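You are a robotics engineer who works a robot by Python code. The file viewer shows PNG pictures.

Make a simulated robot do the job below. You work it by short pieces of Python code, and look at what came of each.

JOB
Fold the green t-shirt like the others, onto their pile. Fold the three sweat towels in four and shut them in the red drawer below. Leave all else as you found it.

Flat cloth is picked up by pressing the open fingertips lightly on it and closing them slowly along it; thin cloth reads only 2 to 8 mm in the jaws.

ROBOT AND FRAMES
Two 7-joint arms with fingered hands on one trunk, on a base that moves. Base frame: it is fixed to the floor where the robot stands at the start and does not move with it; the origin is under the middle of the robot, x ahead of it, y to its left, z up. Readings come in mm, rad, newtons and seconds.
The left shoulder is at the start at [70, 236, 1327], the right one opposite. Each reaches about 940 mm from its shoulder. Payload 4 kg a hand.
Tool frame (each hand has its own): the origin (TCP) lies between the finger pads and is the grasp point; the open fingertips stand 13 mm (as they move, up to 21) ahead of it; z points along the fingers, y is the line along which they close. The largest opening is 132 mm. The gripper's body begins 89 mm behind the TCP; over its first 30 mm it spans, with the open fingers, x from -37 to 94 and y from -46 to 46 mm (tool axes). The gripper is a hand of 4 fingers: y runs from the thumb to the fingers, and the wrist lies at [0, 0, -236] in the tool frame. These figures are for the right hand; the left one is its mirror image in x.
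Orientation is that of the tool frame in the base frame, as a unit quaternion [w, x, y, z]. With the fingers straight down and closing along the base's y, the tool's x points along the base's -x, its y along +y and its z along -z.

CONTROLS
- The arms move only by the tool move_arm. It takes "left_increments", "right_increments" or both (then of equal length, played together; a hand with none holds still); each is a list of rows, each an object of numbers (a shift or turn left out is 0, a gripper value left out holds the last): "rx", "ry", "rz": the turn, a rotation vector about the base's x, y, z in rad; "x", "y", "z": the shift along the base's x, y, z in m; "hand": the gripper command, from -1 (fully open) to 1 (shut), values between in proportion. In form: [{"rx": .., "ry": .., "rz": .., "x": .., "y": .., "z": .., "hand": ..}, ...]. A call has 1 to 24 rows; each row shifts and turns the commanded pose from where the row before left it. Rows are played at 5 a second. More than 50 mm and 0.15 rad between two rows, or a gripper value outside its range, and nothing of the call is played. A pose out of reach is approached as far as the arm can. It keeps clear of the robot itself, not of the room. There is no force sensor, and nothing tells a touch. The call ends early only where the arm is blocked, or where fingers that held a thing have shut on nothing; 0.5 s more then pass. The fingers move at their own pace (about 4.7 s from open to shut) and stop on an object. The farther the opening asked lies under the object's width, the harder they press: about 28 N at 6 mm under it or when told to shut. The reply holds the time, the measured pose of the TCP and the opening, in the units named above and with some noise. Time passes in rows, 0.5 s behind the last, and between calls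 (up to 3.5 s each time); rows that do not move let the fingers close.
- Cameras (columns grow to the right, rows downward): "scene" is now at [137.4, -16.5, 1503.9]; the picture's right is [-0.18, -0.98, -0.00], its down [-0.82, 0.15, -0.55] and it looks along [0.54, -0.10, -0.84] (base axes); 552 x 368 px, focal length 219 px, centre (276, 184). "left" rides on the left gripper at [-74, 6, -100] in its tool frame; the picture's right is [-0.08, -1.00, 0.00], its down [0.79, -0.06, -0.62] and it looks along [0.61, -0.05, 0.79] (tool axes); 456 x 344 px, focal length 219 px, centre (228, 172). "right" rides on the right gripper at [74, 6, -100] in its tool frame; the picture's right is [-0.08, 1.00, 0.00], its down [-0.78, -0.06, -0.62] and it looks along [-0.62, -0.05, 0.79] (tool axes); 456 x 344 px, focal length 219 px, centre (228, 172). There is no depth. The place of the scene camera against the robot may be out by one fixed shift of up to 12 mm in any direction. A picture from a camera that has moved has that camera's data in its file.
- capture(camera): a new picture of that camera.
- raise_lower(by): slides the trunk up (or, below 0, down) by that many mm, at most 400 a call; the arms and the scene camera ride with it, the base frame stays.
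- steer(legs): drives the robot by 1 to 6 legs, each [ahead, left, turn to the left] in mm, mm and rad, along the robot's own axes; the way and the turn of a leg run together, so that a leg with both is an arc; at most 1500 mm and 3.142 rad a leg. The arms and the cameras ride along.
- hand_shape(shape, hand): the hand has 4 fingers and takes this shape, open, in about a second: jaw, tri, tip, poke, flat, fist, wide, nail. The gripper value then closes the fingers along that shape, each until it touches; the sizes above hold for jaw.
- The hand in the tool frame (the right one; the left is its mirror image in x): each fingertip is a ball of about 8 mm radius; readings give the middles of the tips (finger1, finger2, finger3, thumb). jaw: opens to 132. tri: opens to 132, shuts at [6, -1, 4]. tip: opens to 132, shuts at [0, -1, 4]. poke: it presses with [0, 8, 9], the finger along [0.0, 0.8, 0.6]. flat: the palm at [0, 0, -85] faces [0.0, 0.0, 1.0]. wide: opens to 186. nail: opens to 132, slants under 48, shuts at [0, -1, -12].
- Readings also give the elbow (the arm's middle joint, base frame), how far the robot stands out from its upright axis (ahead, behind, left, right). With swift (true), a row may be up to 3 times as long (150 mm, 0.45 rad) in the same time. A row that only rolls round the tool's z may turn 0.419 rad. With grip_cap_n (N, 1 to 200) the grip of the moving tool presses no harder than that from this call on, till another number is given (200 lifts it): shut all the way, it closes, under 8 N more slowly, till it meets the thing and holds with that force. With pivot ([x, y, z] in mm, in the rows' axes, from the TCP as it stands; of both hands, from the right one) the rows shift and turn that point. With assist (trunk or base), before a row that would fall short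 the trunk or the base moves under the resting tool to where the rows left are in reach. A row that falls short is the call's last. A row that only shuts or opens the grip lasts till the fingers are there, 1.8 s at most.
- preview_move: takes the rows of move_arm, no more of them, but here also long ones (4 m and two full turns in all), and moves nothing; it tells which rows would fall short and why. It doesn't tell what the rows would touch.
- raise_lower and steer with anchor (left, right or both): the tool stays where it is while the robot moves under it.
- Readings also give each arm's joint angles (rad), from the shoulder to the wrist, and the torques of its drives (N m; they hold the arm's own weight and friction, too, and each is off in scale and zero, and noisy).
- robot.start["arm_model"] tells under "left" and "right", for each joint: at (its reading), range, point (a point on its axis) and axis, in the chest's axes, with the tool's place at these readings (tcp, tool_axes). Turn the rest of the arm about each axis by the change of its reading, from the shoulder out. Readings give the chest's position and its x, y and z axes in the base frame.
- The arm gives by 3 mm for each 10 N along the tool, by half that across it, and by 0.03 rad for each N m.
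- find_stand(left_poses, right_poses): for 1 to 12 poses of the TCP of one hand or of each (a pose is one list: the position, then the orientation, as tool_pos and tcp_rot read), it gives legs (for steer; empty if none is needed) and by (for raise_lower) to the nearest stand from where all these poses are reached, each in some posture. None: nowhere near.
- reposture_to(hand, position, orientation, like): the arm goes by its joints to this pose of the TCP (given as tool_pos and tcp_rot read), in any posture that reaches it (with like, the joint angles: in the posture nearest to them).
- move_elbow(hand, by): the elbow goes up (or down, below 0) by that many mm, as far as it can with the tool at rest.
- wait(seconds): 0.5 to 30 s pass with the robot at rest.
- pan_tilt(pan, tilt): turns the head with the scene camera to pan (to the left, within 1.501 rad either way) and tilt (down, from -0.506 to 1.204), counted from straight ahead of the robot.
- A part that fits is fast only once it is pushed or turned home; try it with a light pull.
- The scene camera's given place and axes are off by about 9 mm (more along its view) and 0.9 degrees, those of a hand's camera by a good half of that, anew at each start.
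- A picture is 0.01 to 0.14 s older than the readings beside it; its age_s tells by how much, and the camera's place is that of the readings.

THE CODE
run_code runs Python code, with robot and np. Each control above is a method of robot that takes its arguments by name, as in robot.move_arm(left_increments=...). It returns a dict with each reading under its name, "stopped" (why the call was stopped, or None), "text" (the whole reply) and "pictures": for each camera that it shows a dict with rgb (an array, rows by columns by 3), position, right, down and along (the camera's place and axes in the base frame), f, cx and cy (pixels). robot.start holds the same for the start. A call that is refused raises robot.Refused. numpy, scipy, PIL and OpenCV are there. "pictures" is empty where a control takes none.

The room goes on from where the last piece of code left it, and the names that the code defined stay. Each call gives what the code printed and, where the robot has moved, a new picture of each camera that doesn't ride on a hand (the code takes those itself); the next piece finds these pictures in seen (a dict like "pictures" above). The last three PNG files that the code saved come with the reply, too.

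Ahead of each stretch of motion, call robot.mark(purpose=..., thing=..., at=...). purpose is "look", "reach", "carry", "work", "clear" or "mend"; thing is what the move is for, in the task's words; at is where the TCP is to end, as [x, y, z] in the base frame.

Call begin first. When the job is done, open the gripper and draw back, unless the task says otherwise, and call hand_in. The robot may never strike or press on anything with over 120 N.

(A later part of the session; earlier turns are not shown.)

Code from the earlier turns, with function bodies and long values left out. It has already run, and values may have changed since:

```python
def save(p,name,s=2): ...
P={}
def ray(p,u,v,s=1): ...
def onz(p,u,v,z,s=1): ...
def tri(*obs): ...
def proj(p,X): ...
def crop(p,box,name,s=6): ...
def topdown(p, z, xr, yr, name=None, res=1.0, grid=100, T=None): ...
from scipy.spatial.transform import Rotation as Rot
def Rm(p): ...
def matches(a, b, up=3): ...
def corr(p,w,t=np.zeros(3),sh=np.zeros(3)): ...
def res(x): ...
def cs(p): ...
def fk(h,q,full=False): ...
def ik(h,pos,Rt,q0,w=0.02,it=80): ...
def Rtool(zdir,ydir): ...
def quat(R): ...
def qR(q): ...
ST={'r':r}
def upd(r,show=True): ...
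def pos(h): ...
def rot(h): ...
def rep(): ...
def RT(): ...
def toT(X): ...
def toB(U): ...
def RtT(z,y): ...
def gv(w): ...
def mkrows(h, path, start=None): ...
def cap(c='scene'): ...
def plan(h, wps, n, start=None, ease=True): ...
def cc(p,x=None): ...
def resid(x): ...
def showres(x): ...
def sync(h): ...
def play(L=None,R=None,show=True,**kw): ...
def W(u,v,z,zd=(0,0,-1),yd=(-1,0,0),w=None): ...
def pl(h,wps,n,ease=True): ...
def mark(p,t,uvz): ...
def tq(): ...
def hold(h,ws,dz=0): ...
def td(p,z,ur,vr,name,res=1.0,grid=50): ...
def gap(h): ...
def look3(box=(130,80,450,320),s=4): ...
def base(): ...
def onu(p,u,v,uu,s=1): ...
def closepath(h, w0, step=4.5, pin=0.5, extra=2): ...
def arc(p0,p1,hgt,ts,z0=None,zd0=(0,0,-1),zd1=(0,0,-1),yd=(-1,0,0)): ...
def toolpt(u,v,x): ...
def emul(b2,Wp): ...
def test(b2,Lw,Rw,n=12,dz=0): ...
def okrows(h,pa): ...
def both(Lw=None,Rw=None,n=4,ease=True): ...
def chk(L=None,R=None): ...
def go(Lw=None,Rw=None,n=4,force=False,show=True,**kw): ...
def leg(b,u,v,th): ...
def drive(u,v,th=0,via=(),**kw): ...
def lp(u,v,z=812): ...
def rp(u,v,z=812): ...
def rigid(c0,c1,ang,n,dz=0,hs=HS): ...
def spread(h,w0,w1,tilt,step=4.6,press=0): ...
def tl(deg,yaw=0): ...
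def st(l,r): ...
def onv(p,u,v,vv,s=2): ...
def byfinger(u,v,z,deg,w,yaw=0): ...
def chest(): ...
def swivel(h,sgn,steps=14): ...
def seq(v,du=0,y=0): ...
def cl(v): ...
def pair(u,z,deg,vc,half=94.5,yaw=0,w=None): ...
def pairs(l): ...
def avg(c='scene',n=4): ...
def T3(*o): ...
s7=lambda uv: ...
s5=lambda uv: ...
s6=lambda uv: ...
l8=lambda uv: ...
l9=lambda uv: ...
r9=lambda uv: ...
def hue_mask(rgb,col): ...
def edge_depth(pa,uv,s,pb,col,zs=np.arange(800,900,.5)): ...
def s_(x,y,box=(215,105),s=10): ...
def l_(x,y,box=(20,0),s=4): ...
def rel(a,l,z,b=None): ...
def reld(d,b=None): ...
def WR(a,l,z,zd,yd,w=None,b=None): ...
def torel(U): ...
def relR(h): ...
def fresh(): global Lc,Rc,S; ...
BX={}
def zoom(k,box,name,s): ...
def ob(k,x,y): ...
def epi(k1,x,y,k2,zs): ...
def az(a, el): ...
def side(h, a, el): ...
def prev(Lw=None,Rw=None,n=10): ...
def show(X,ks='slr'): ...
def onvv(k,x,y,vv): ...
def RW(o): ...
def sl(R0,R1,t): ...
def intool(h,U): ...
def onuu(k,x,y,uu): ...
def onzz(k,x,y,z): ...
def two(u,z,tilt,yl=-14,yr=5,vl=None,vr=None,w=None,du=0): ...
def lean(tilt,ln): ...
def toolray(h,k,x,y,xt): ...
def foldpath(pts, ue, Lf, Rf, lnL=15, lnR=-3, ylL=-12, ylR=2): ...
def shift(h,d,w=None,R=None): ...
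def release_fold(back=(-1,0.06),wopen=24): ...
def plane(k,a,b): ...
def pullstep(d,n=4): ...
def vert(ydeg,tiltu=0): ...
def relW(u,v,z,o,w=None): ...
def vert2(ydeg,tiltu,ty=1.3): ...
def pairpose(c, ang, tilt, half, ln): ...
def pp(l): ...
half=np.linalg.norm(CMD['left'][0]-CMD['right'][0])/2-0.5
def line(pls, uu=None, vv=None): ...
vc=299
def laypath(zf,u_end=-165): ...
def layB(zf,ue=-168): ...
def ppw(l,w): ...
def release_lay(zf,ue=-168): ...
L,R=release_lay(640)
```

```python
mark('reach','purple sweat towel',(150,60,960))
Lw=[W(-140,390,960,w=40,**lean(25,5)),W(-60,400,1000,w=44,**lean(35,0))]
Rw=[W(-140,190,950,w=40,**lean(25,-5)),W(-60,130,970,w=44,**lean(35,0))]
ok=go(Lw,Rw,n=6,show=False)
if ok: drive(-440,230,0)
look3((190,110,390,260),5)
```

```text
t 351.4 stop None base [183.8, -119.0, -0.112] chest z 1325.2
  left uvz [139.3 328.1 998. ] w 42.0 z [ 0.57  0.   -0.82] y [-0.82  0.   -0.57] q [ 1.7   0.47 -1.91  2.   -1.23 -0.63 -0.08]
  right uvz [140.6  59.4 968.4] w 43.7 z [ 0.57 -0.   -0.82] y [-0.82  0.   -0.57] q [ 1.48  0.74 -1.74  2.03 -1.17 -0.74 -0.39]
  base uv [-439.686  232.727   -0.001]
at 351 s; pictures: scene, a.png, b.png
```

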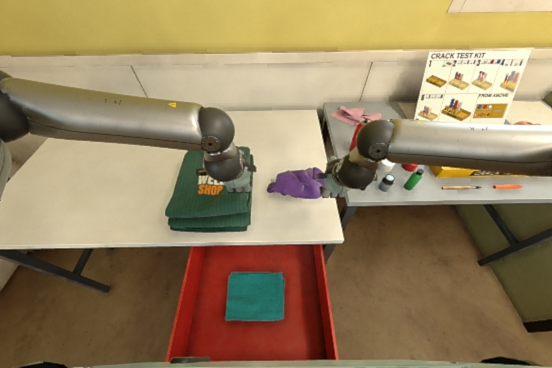

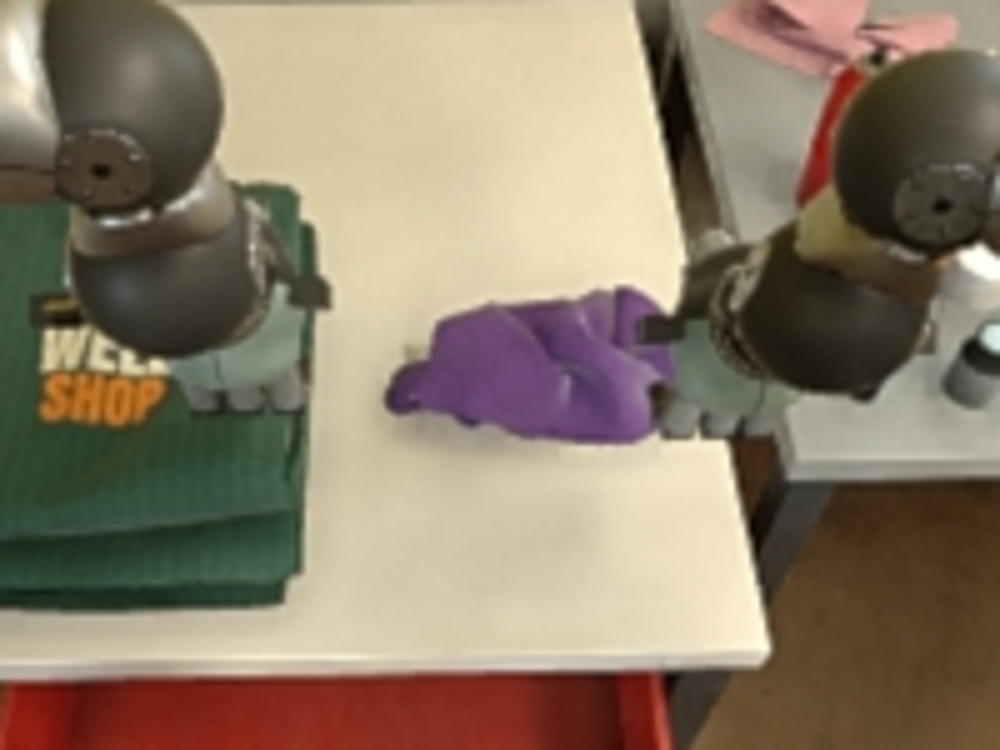

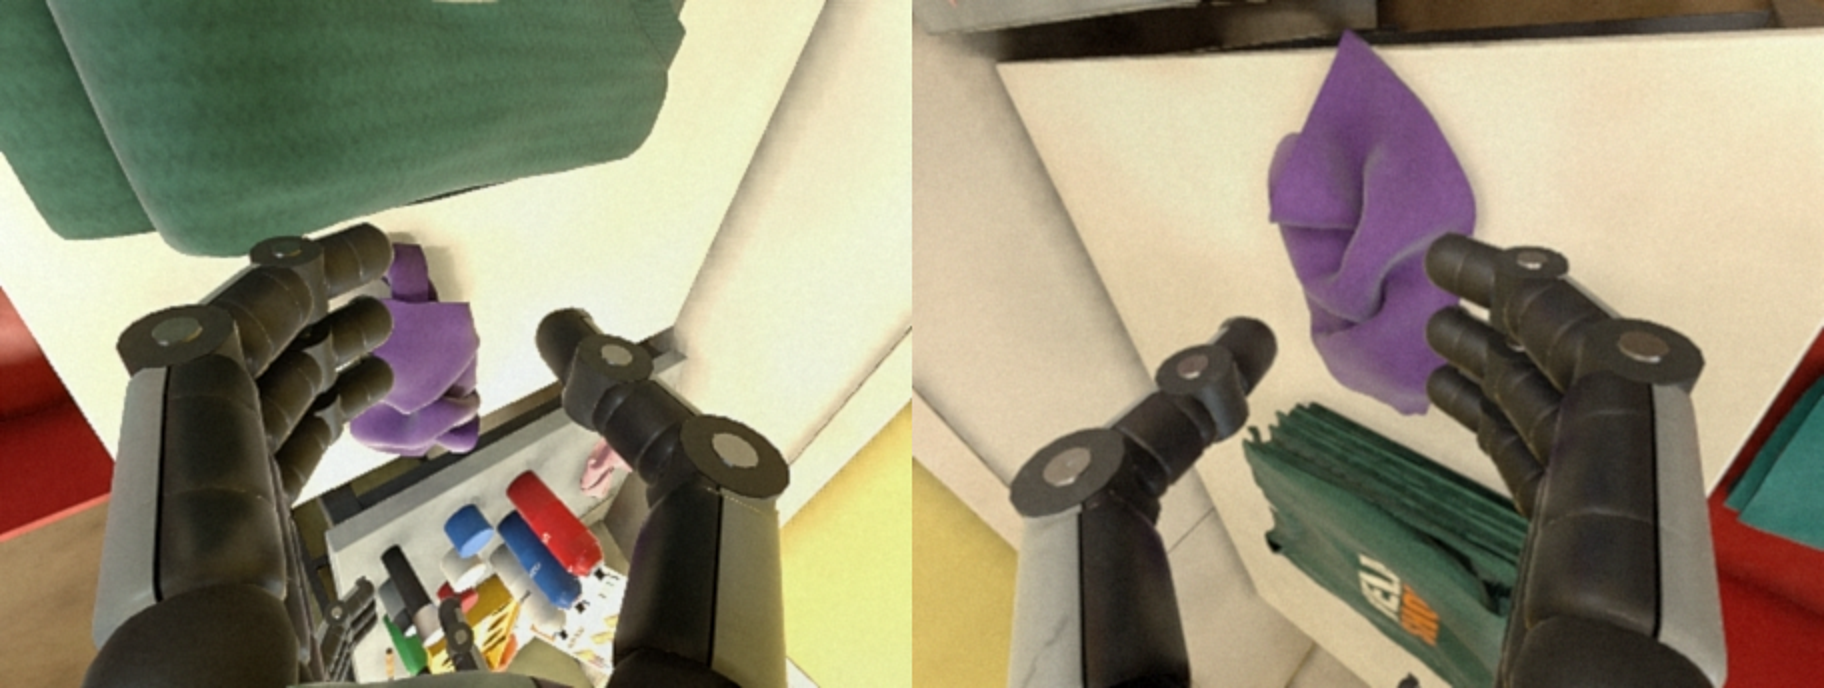

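```python
fresh()
def shifted(p,b2):
    b1=base(); Q=Rot.from_euler('z',b2[2]-b1[2]).as_matrix(); q=dict(p)
    c1=toB([b1[0],b1[1],0]); c2=toB([b2[0],b2[1],0])
    q['position']=Q@(np.array(p['position'])-c1)+c2
    for k in('right','down','along'): q[k]=Q@np.array(p[k])
    return q
P['s0']=shifted(P['s'],(-640.4,301,0.003)); P['s0']['position'][2]+=1.3; BX['s0']=((270,120),12)
zoom('r',(160,0,310,220),'d.png',5)
zoom('l',(160,105,260,240),'c.png',7)
zoom('s',(260,155,340,210),'a.png',12)
```

```text
at 351 s; pictures: d.png, c.png, a.png
```

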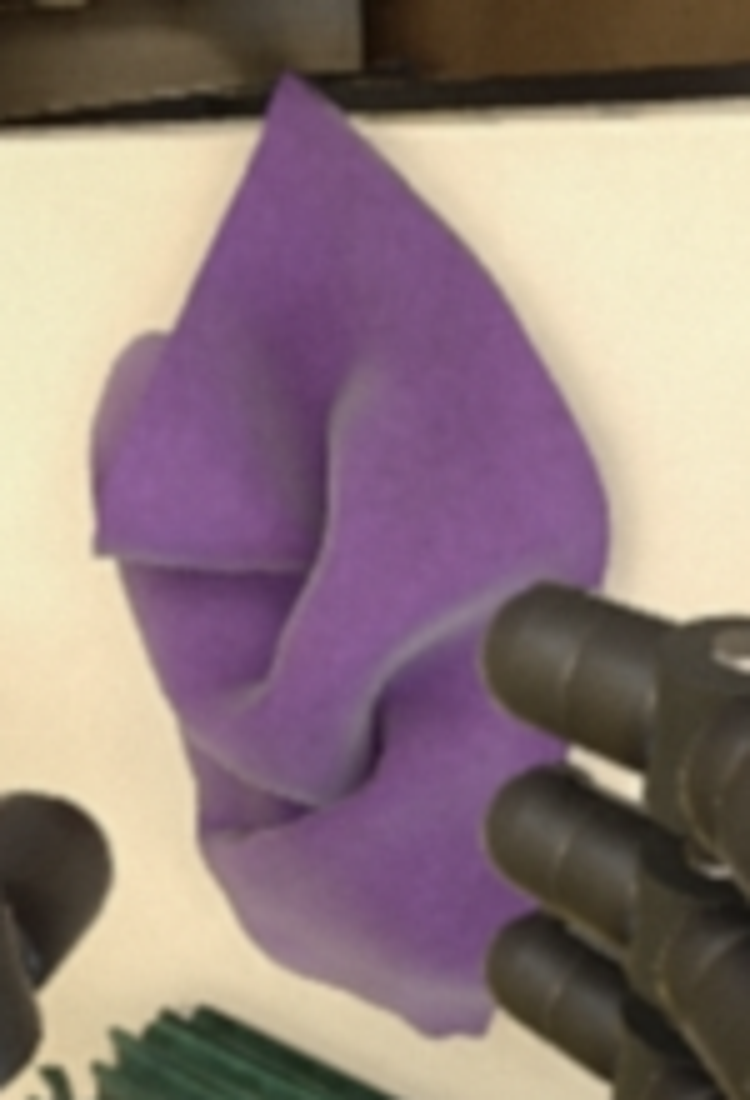

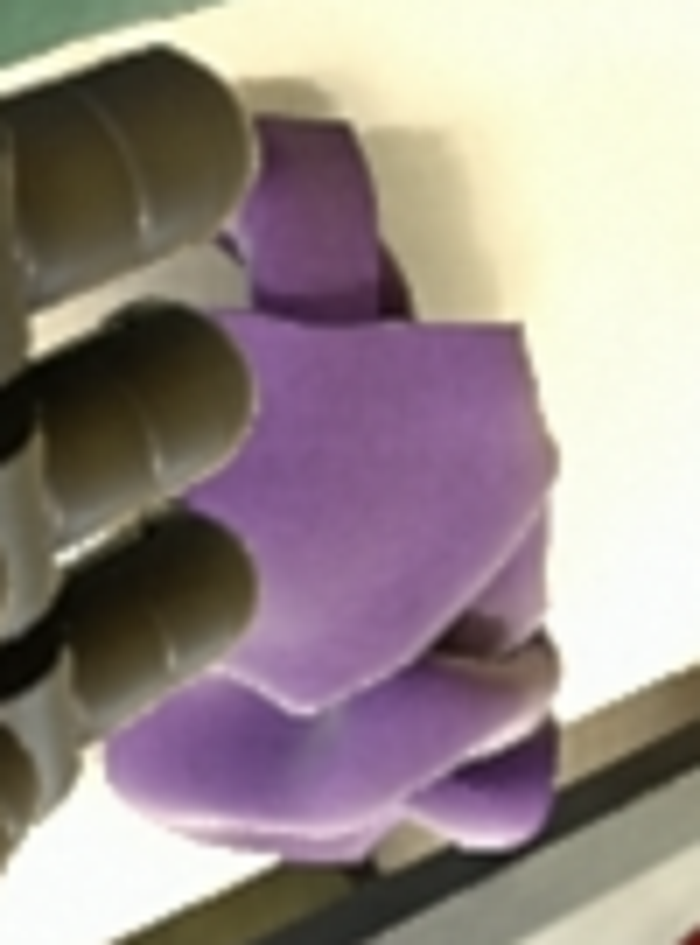

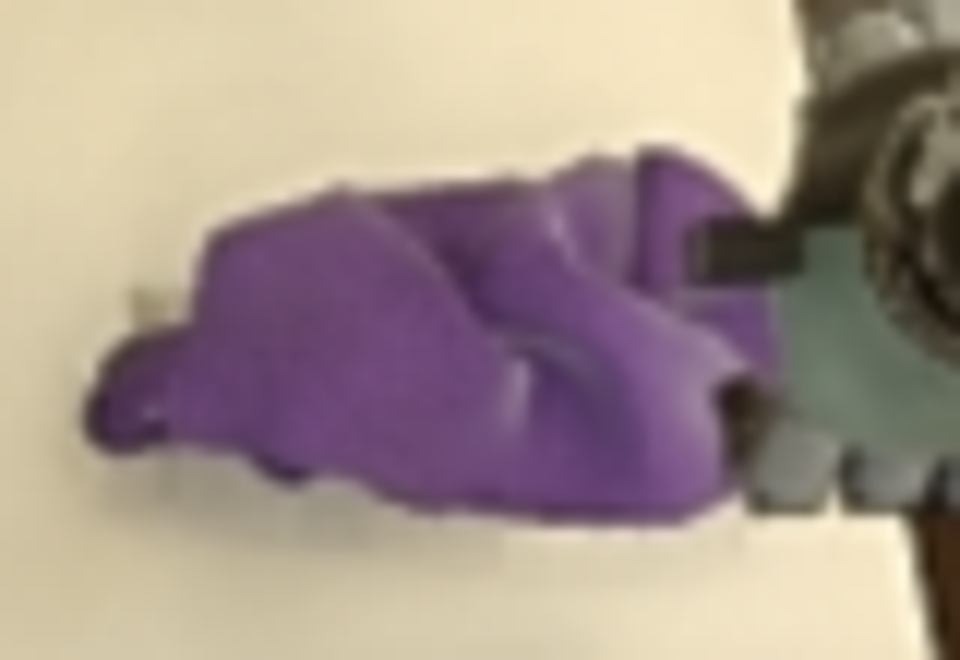

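```python
print('tip',T3(ob('s0',868,337),ob('r',288,68)))
epi('r',288,68,'s0',[806,815,825,835])
print('far ridge',T3(ob('s',645,147),ob('r',97,553)))
print('near edge');epi('r',480,260,'s0',[806,815,825,835]);epi('r',608,520,'s0',[806,815,825,835])
print('far edge');epi('r',210,250,'s0',[815,830,845,860])
print('left near corner',T3(ob('s',165,440),ob('r',485,1035)),'left far corner',T3(ob('s',215,232),ob('l',522,325)))
print('table right edge',onzz('r',100,126,804.5),onzz('r',700,115,804.5))
```

```text
tip (array([261., -11., 797.]), [0.3, 0.3])
   [255. -11. 806.] s0 [877. 331.]
   [248. -12. 815.] s0 [887. 325.]
   [241. -12. 825.] s0 [898. 319.]
   [233. -13. 835.] s0 [909. 313.]
far ridge (array([280.,  80., 867.]), [0.3, 0.3])
near edge
   [207.  25. 806.] s0 [805. 420.]
   [202.  23. 815.] s0 [817. 412.]
   [197.  21. 825.] s0 [831. 403.]
   [192.  19. 835.] s0 [845. 394.]
   [173.  77. 806.] s0 [677. 488.]
   [170.  74. 815.] s0 [693. 478.]
   [166.  69. 825.] s0 [711. 467.]
   [162.  65. 835.] s0 [730. 455.]
far edge
   [276.  23. 815.] s0 [783. 276.]
   [263.  20. 830.] s0 [805. 270.]
   [250.  17. 845.] s0 [827. 263.]
   [237.  14. 860.] s0 [850. 256.]
left near corner (array([191., 237., 831.]), [0.6, 0.6]) left far corner (array([258., 220., 855.]), [0.3, 0.3])
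table right edge [316.  -2. 804.] [162.  -0. 804.]
at 351 s; pictures: none, as the robot has not moved
```

```python
mark('reach','purple sweat towel, corner',(225,213,845))
Lw=[W(135,270,930,w=40,**tl(40,-3)),byfinger(150,213,832,45,40,-3)]
Rw=[W(150,0,1010,w=48,**lean(35,-8))]
ok=go(Lw,Rw,n=8)
fresh()
zoom('l',(80,0,400,300),'c.png',4)
zoom('r',(140,0,330,260),'d.png',4)
zoom('s',(240,150,350,230),'a.png',9)
```

```text
t 354.0 stop None base [183.8, -119.1, -0.112] chest z 1325.9
  left uvz [165.1 213.2 856.3] w 39.5 z [ 0.71 -0.04 -0.71] y [-0.7   0.04 -0.71] q [ 1.4   0.1  -2.11  1.56 -0.81 -0.94 -0.28]
  right uvz [ 148.7   -0.8 1011.1] w 47.3 z [ 0.57  0.14 -0.81] y [-0.82  0.   -0.58] q [ 1.51  1.05 -1.68  2.08 -0.95 -0.52 -0.75]
  err {'left': [-1.1, 1.1, 1.0], 'right': [-1.3, -0.8, 1.1]}
at 354 s; pictures: scene, c.png, d.png, a.png
```

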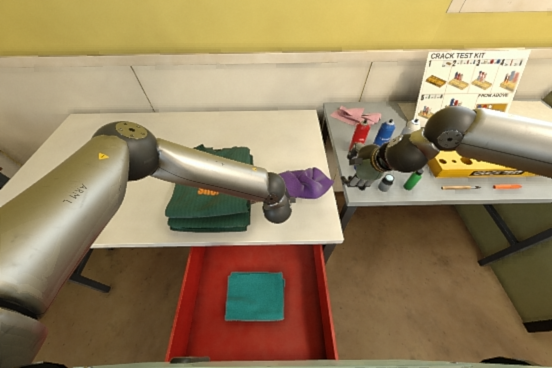

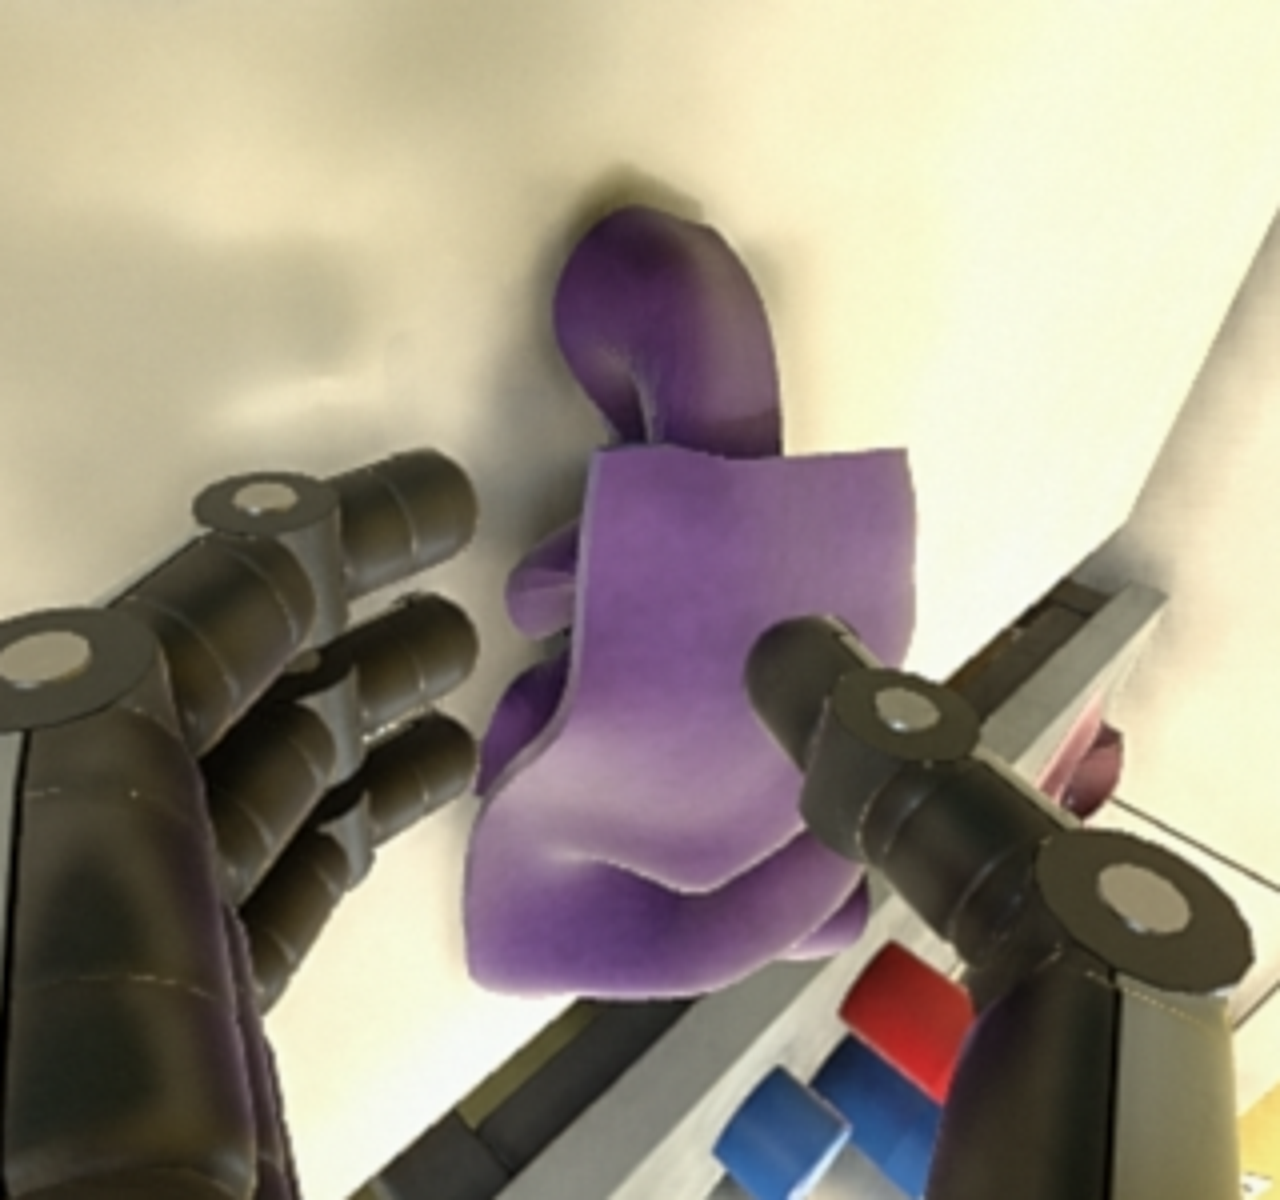

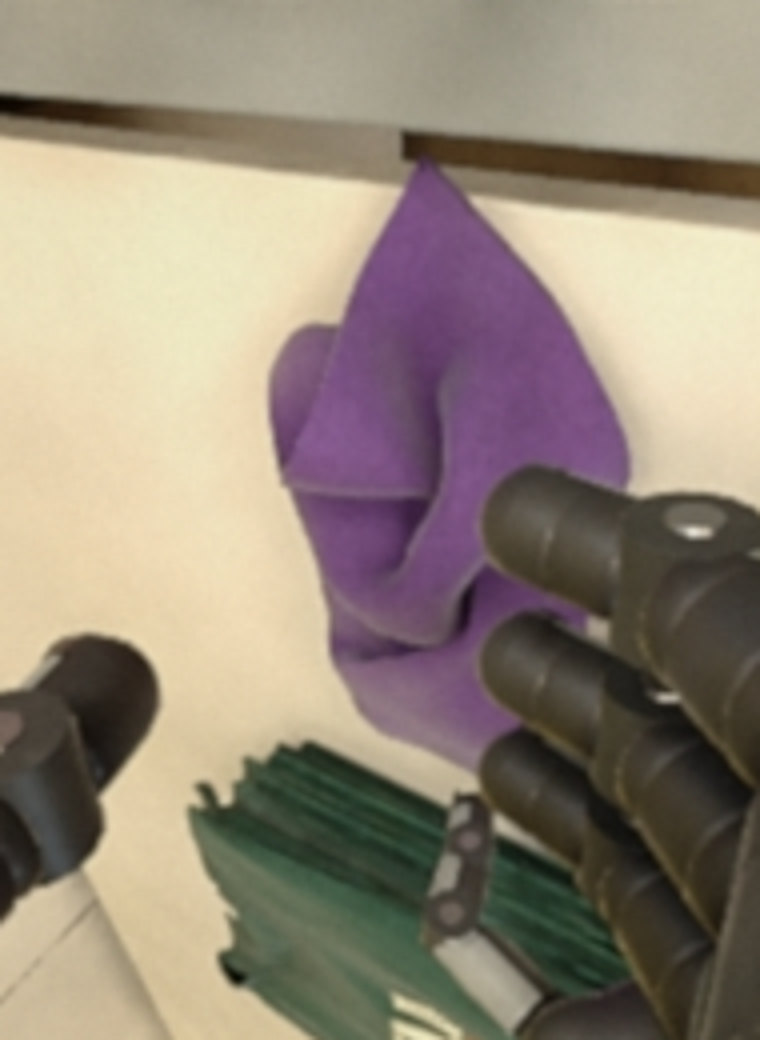

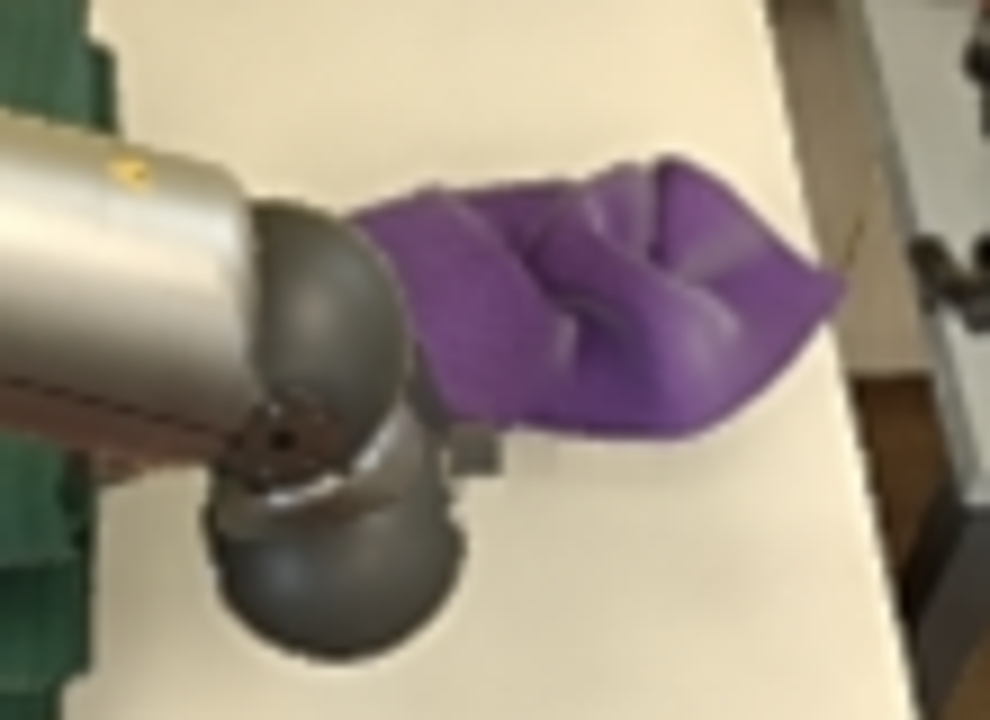

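```python
for z in (825,831,837): print('corner',onzz('l',597,450,z))
for xy in ((585,520),(578,600),(570,700),(490,800)): print(xy,[onuu('l',*xy,u_).tolist() for u_ in (180,186,192)])
for xy in ((508,595),(545,570),(575,525),(500,720),(557,300),(640,400),(640,207)): print('low',xy,[onzz('l',*xy,z).tolist() for z in (808,816,824)])
for xy in ((665,447),(760,460),(906,450)): print('left edge',xy,[onvv('l',*xy,v_).tolist() for v_ in (220,228,236)])
show(toB((191,237,831)),'l'); show(toB((258,220,855)),'l')
```

```text
corner [193. 228. 825.]
corner [187. 232. 831.]
corner [181. 236. 837.]
(585, 520) [[180.0, 224.0, 836.0], [186.0, 219.0, 830.0], [192.0, 214.0, 824.0]]
(578, 600) [[180.0, 208.0, 835.0], [186.0, 202.0, 829.0], [192.0, 196.0, 823.0]]
(570, 700) [[180.0, 185.0, 834.0], [186.0, 177.0, 828.0], [192.0, 170.0, 822.0]]
(490, 800) [[180.0, 135.0, 808.0], [186.0, 125.0, 800.0], [192.0, 114.0, 792.0]]
low (508, 595) [[187.0, 192.0, 808.0], [180.0, 199.0, 816.0], [174.0, 206.0, 824.0]]
low (545, 570) [[197.0, 194.0, 808.0], [190.0, 201.0, 816.0], [183.0, 208.0, 824.0]]
low (575, 525) [[206.0, 201.0, 808.0], [198.0, 208.0, 816.0], [190.0, 214.0, 824.0]]
low (500, 720) [[184.0, 159.0, 808.0], [178.0, 169.0, 816.0], [171.0, 178.0, 824.0]]
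low (557, 300) [[199.0, 247.0, 808.0], [192.0, 250.0, 816.0], [184.0, 254.0, 824.0]]
low (640, 400) [[223.0, 223.0, 808.0], [214.0, 228.0, 816.0], [205.0, 233.0, 824.0]]
low (640, 207) [[219.0, 259.0, 808.0], [210.0, 261.0, 816.0], [201.0, 264.0, 824.0]]
left edge (665, 447) [[216.0, 220.0, 821.0], [203.0, 228.0, 832.0], [190.0, 236.0, 843.0]]
left edge (760, 460) [[226.0, 220.0, 836.0], [212.0, 228.0, 846.0], [198.0, 236.0, 855.0]]
left edge (906, 450) [[253.0, 220.0, 852.0], [236.0, 228.0, 860.0], [218.0, 236.0, 867.0]]
   l [616. 413.]
   l [931. 447.]
at 354 s; pictures: none, as the robot has not moved
```

```python
Lw=[byfinger(168,213,821,46,50,-3),byfinger(182,213,820,46,50,-3),byfinger(194,213,821,46,50,-3),byfinger(201,212,830,46,50,-3),byfinger(207,211,841,46,50,-3)]
ok=go(Lw,None,n=10)
fresh()
zoom('l',(80,0,400,300),'c.png',4)
```

```text
t 356.3 stop None base [183.8, -119.1, -0.112] chest z 1325.9
  left uvz [225.1 211.4 868.6] w 49.3 z [ 0.72 -0.04 -0.69] y [-0.69  0.03 -0.72] q [ 1.44  0.08 -2.13  1.41 -0.7  -0.8  -0.4 ]
  right uvz [ 148.7   -0.7 1011.1] w 47.3 z [ 0.57  0.14 -0.81] y [-0.82  0.   -0.58] q [ 1.51  1.05 -1.68  2.08 -0.95 -0.52 -0.75]
  err {'left': [-1.2, 1.4, 0.4]}
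at 356 s; pictures: scene, c.png
```

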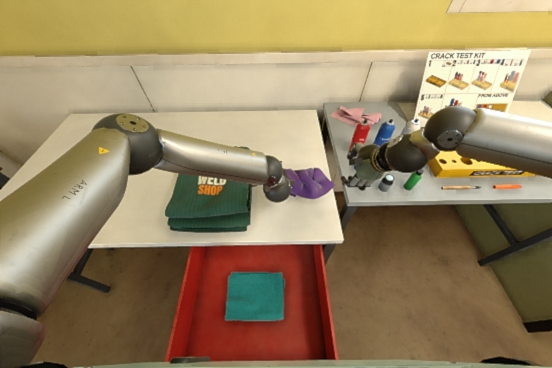

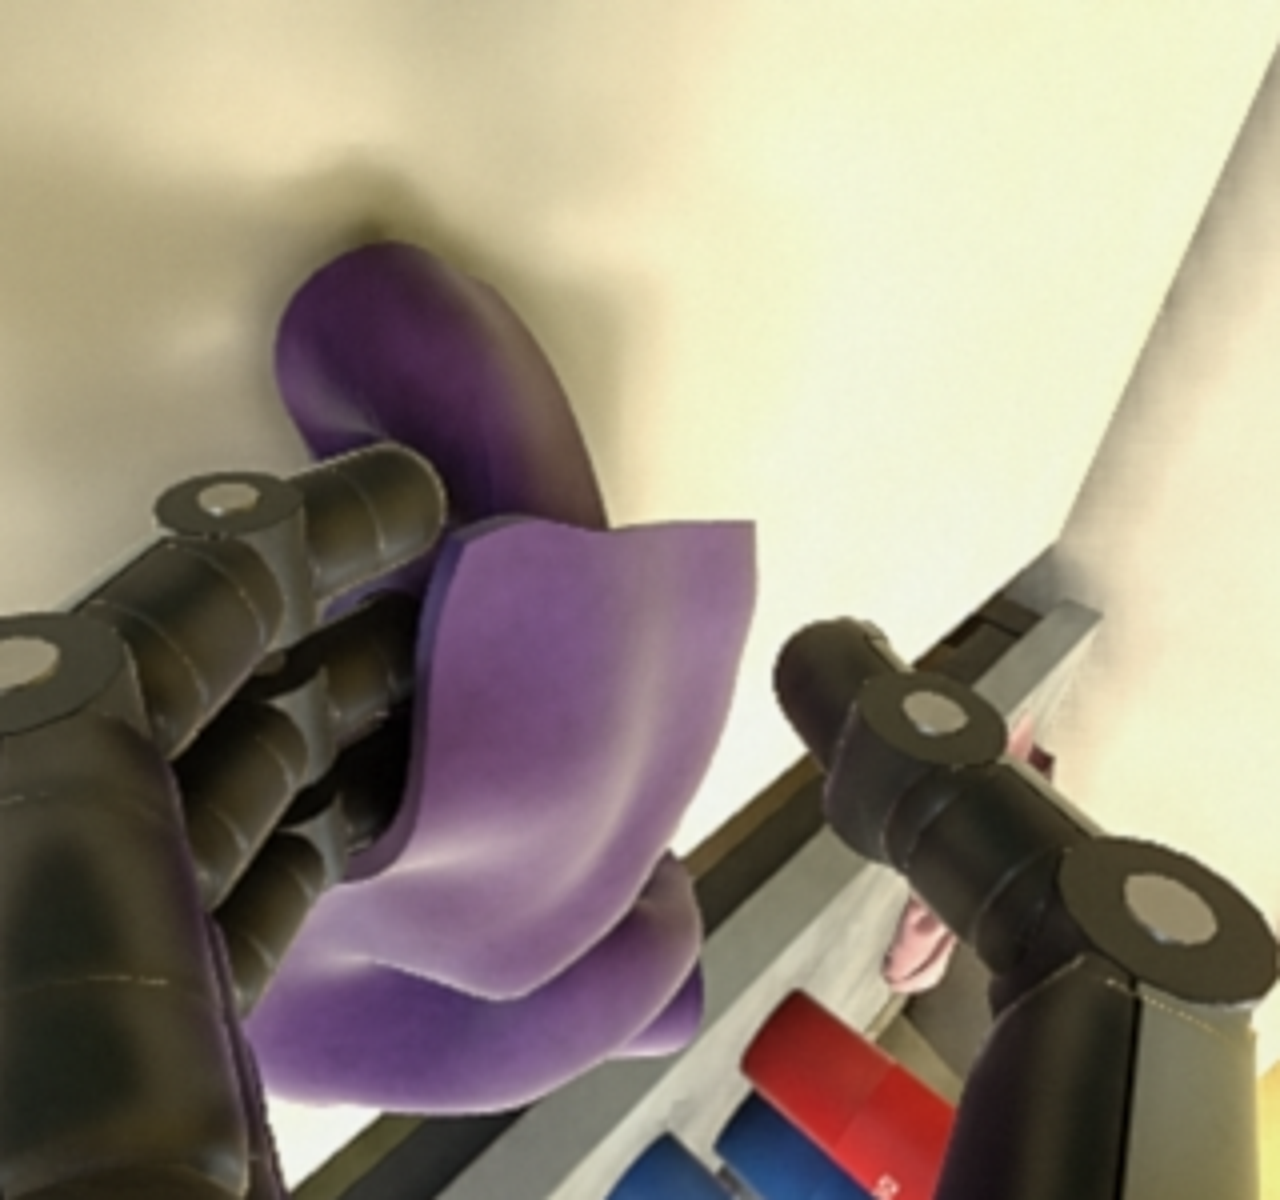

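```python
for xy in ((455,540),(425,650),(412,820),(520,517),(610,530),(755,522)): print(xy,[onzz('l',*xy,z).tolist() for z in (846,852,858)])
for t in ST['r']['left_fingertips']:
    X=pos('left')+rot('left')@np.array(t); print(toT(X).round(0),end=''); show(X,'l')
```

```text
(455, 540) [[217.0, 227.0, 846.0], [212.0, 231.0, 852.0], [208.0, 236.0, 858.0]]
(425, 650) [[210.0, 210.0, 846.0], [206.0, 216.0, 852.0], [202.0, 222.0, 858.0]]
(412, 820) [[204.0, 176.0, 846.0], [201.0, 185.0, 852.0], [197.0, 193.0, 858.0]]
(520, 517) [[229.0, 226.0, 846.0], [224.0, 230.0, 852.0], [218.0, 235.0, 858.0]]
(610, 530) [[250.0, 216.0, 846.0], [243.0, 221.0, 852.0], [236.0, 226.0, 858.0]]
(755, 522) [[295.0, 200.0, 846.0], [286.0, 206.0, 852.0], [276.0, 213.0, 858.0]]
[207. 235. 842.]   l [370. 499.]
[206. 212. 841.]   l [379. 638.]
[204. 190. 842.]   l [390. 752.]
[251. 210. 890.]   l [824. 673.]
at 356 s; pictures: none, as the robot has not moved
```

```python
play([byfinger(217,211,838,46,50,-3),byfinger(227,210,839,46,50,-3)],None)
fresh()
zoom('l',(80,0,400,300),'c.png',4)
```

```text
t 357.2 stop None base [183.8, -119.1, -0.112] chest z 1325.9
  left uvz [244.9 210.  867.5] w 49.3 z [ 0.72 -0.04 -0.69] y [-0.69  0.03 -0.72] q [ 1.44  0.06 -2.14  1.33 -0.66 -0.76 -0.44]
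  right uvz [ 148.8   -0.7 1011.1] w 47.3 z [ 0.57  0.14 -0.81] y [-0.82  0.   -0.58] q [ 1.51  1.05 -1.68  2.08 -0.95 -0.52 -0.75]
  err {'left': [-1.4, 1.0, 1.3]}
at 357 s; pictures: scene, c.png
```

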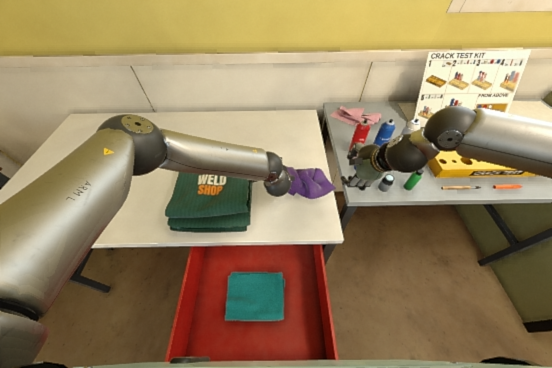

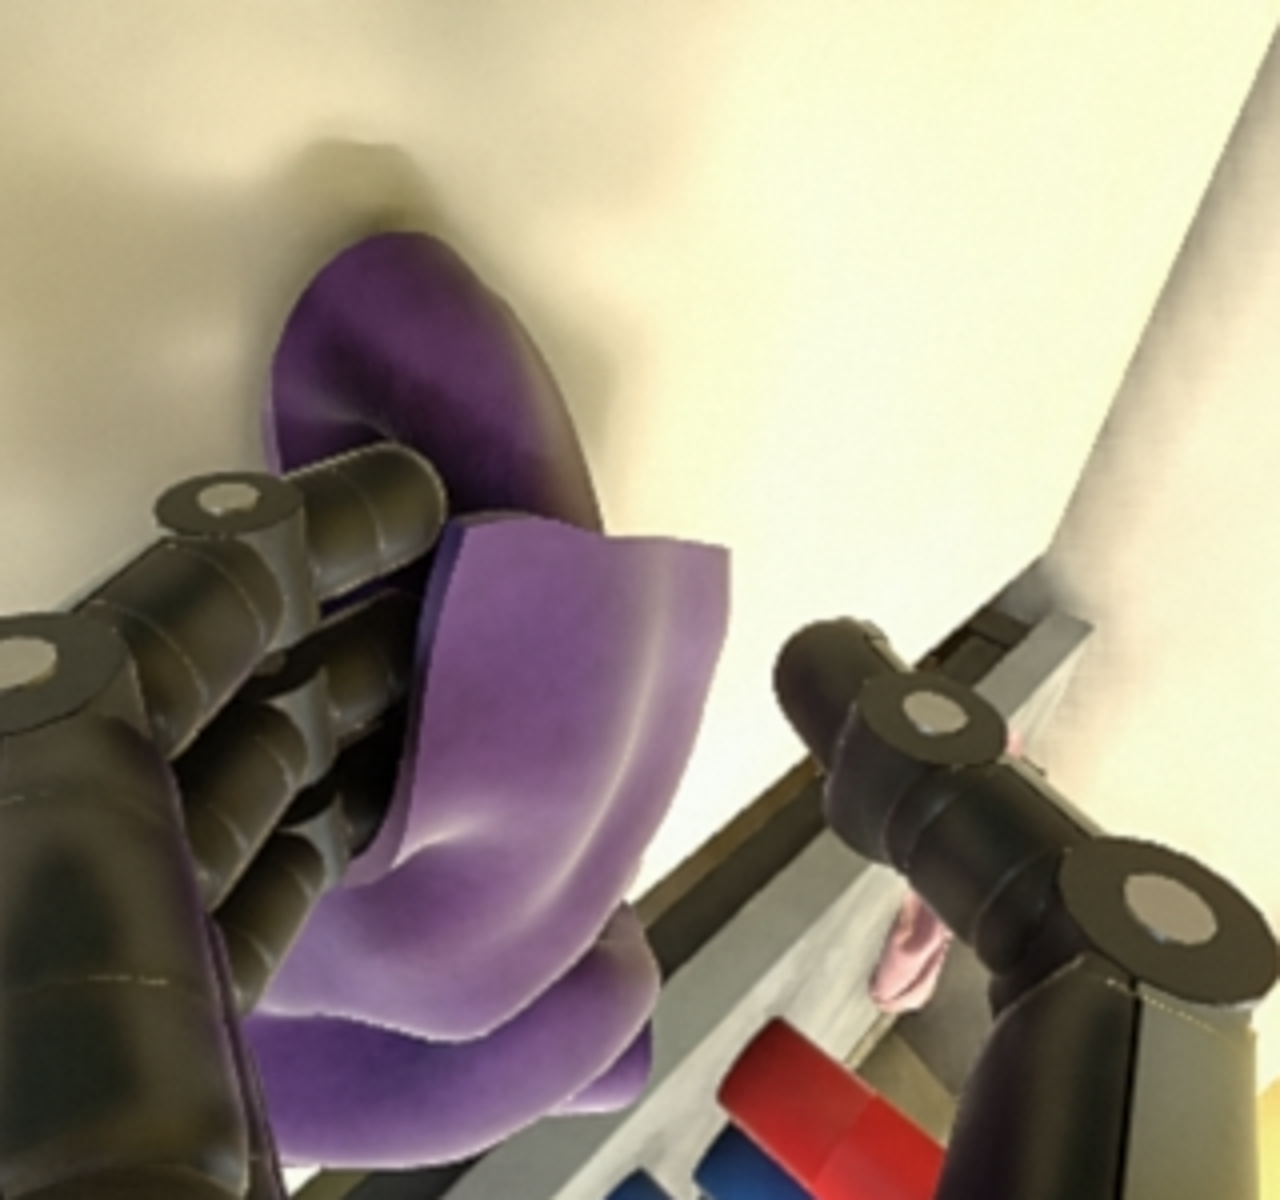

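```python
BX['r']=((0,0),1); q=proj(cc(P['r']),pos('left')); print(q)
zoom('r',(int(q[0])-50,int(q[1])-60,int(q[0])+50,int(q[1])+40),'d.png',10)
for t in ST['r']['left_fingertips']:
    X=pos('left')+rot('left')@np.array(t); print(toT(X).round(0),end=''); show(X,'lr')
epi('l',455,527,'r',[846,852,858,864])
epi('l',420,650,'r',[846,852,858,864])
```

```text
[234.214 186.262]
[227. 234. 840.]   l [372. 490.]   r [668. 631.]
[226. 211. 840.]   l [381. 636.]   r [676. 551.]
[224. 188. 840.]   l [391. 750.]   r [682. 472.]
[271. 209. 889.]   l [826. 672.]   r [322. 624.]
   [236. 228. 846.] r [613. 612.]
   [231. 232. 852.] r [617. 657.]
   [227. 237. 858.] r [622. 703.]
   [222. 241. 864.] r [627. 749.]
   [228. 210. 846.] r [648. 567.]
   [224. 216. 852.] r [650. 617.]
   [220. 222. 858.] r [652. 667.]
   [216. 227. 864.] r [655. 717.]
at 357 s; pictures: d.png
```

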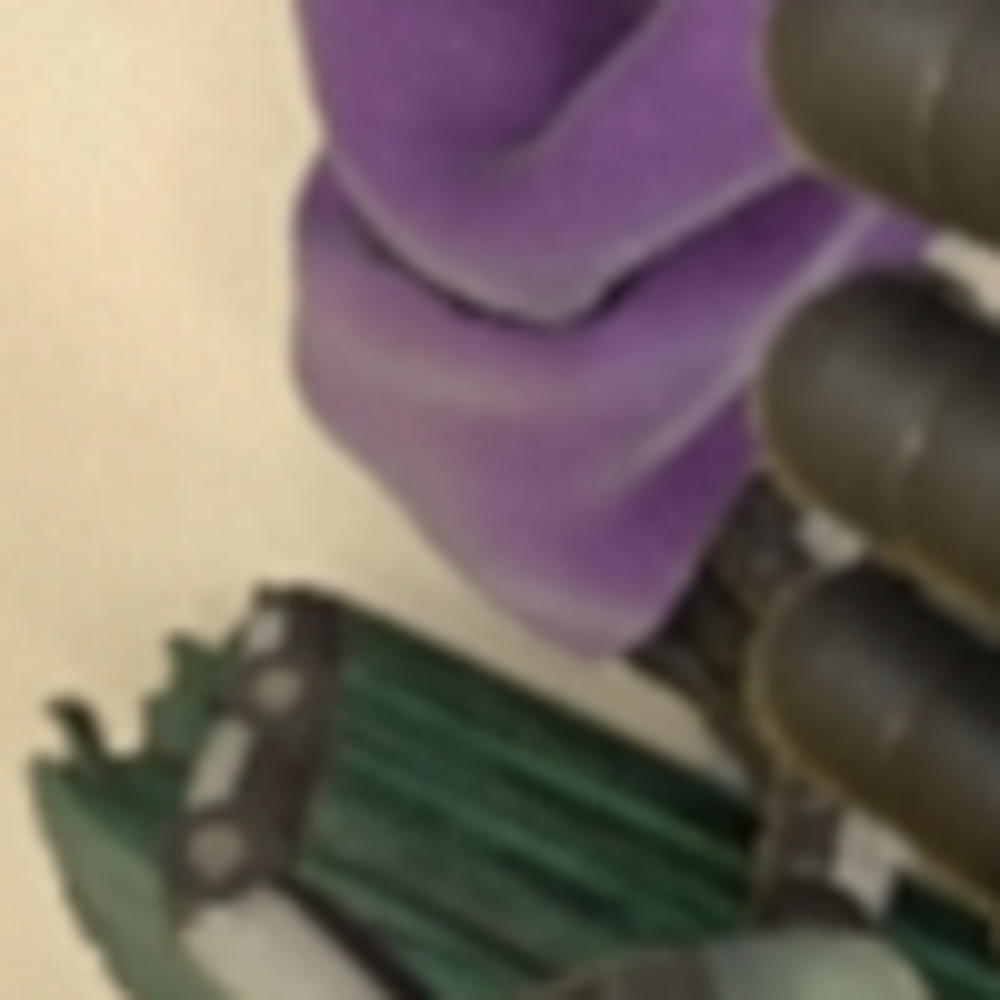

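```python
L=[]
ws=[46,42,37,32,27,22,17,12,7,3,0,0,0]
for i,w in enumerate(ws):
    t=46-8*min(1,(i+1)/5); a,b,_=byfinger(227,210,840+min(3,i*0.5),t,max(w,7),-3); L.append((a,b,w))
play(L,None); print(gap('left'))
fresh()
zoom('l',(80,0,400,300),'c.png',4)
zoom('r',(184,126,284,226),'d.png',8)
```

```text
t 360.6 stop None base [183.8, -119.1, -0.112] chest z 1325.6
  left uvz [232.3 211.  854.9] w 5.6 z [ 0.62 -0.03 -0.79] y [-0.78  0.04 -0.62] q [ 1.44  0.05 -2.1   1.29 -0.76 -0.61 -0.43]
  right uvz [ 148.7   -0.7 1011.1] w 47.3 z [ 0.57  0.14 -0.81] y [-0.82  0.   -0.58] q [ 1.51  1.05 -1.67  2.09 -0.95 -0.52 -0.75]
  err {'left': [-0.7, 1.3, 0.9]}
19.4
at 361 s; pictures: scene, c.png, d.png
```

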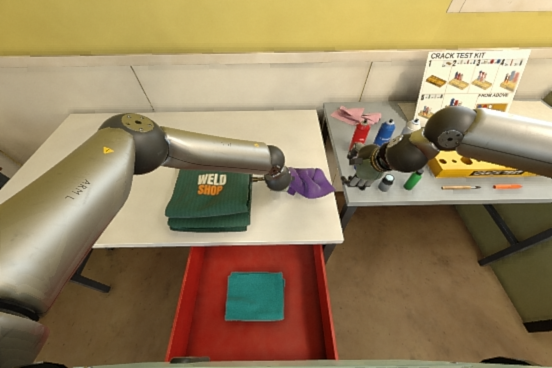

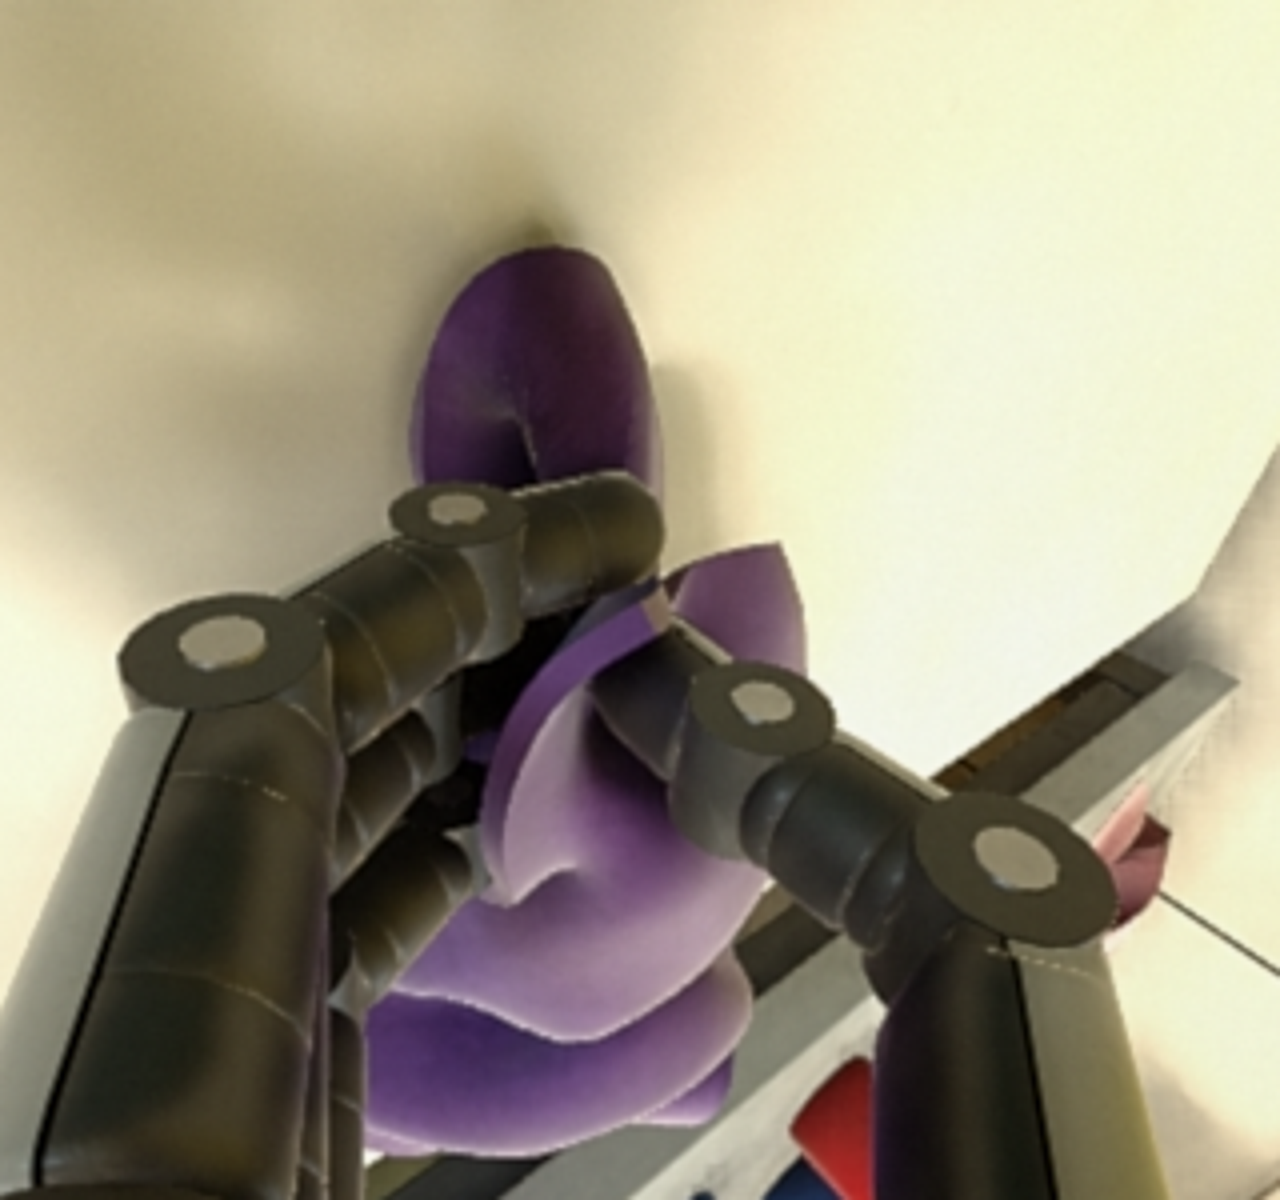

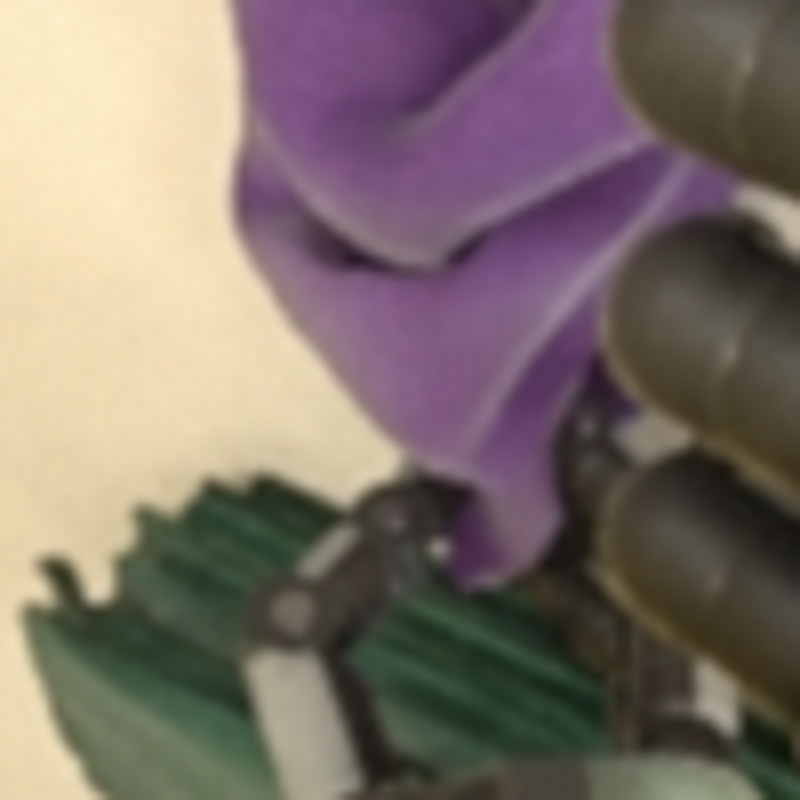

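```python
mark('carry','purple sweat towel',(190,215,1280))
Lw=[W(232,205,930,**tl(36,-3)),W(215,190,1100,**tl(32,-3)),W(190,215,1280,**tl(30,-5))]
Rw=[W(150,-40,1040,w=48,**tl(35,30)),W(150,-60,1060,w=48,**side('right',75,28))]
ok=go(Lw,Rw,n=13); print(ok,gap('left'))
robot.wait(seconds=1)
look3((190,30,430,260),4)
```

```text
t 364.9 stop None base [183.8, -119.1, -0.112] chest z 1325.3
  left uvz [ 188.9  215.3 1281.1] w 0.0 z [ 0.5  -0.04 -0.86] y [-0.86  0.07 -0.5 ] q [ 2.32  0.13 -1.9   1.52 -1.24  0.24 -0.24]
  right uvz [ 148.5  -59.5 1061.7] w 47.3 z [ 0.23  0.85 -0.47] y [-0.96  0.27  0.  ] q [ 1.3   1.24 -1.5   1.51 -0.68  0.81 -0.75]
  err {'left': [-1.1, 0.3, 1.1], 'right': [-1.5, 0.5, 1.7]}
True 18.8
at 366 s; pictures: scene, a.png, b.png
```

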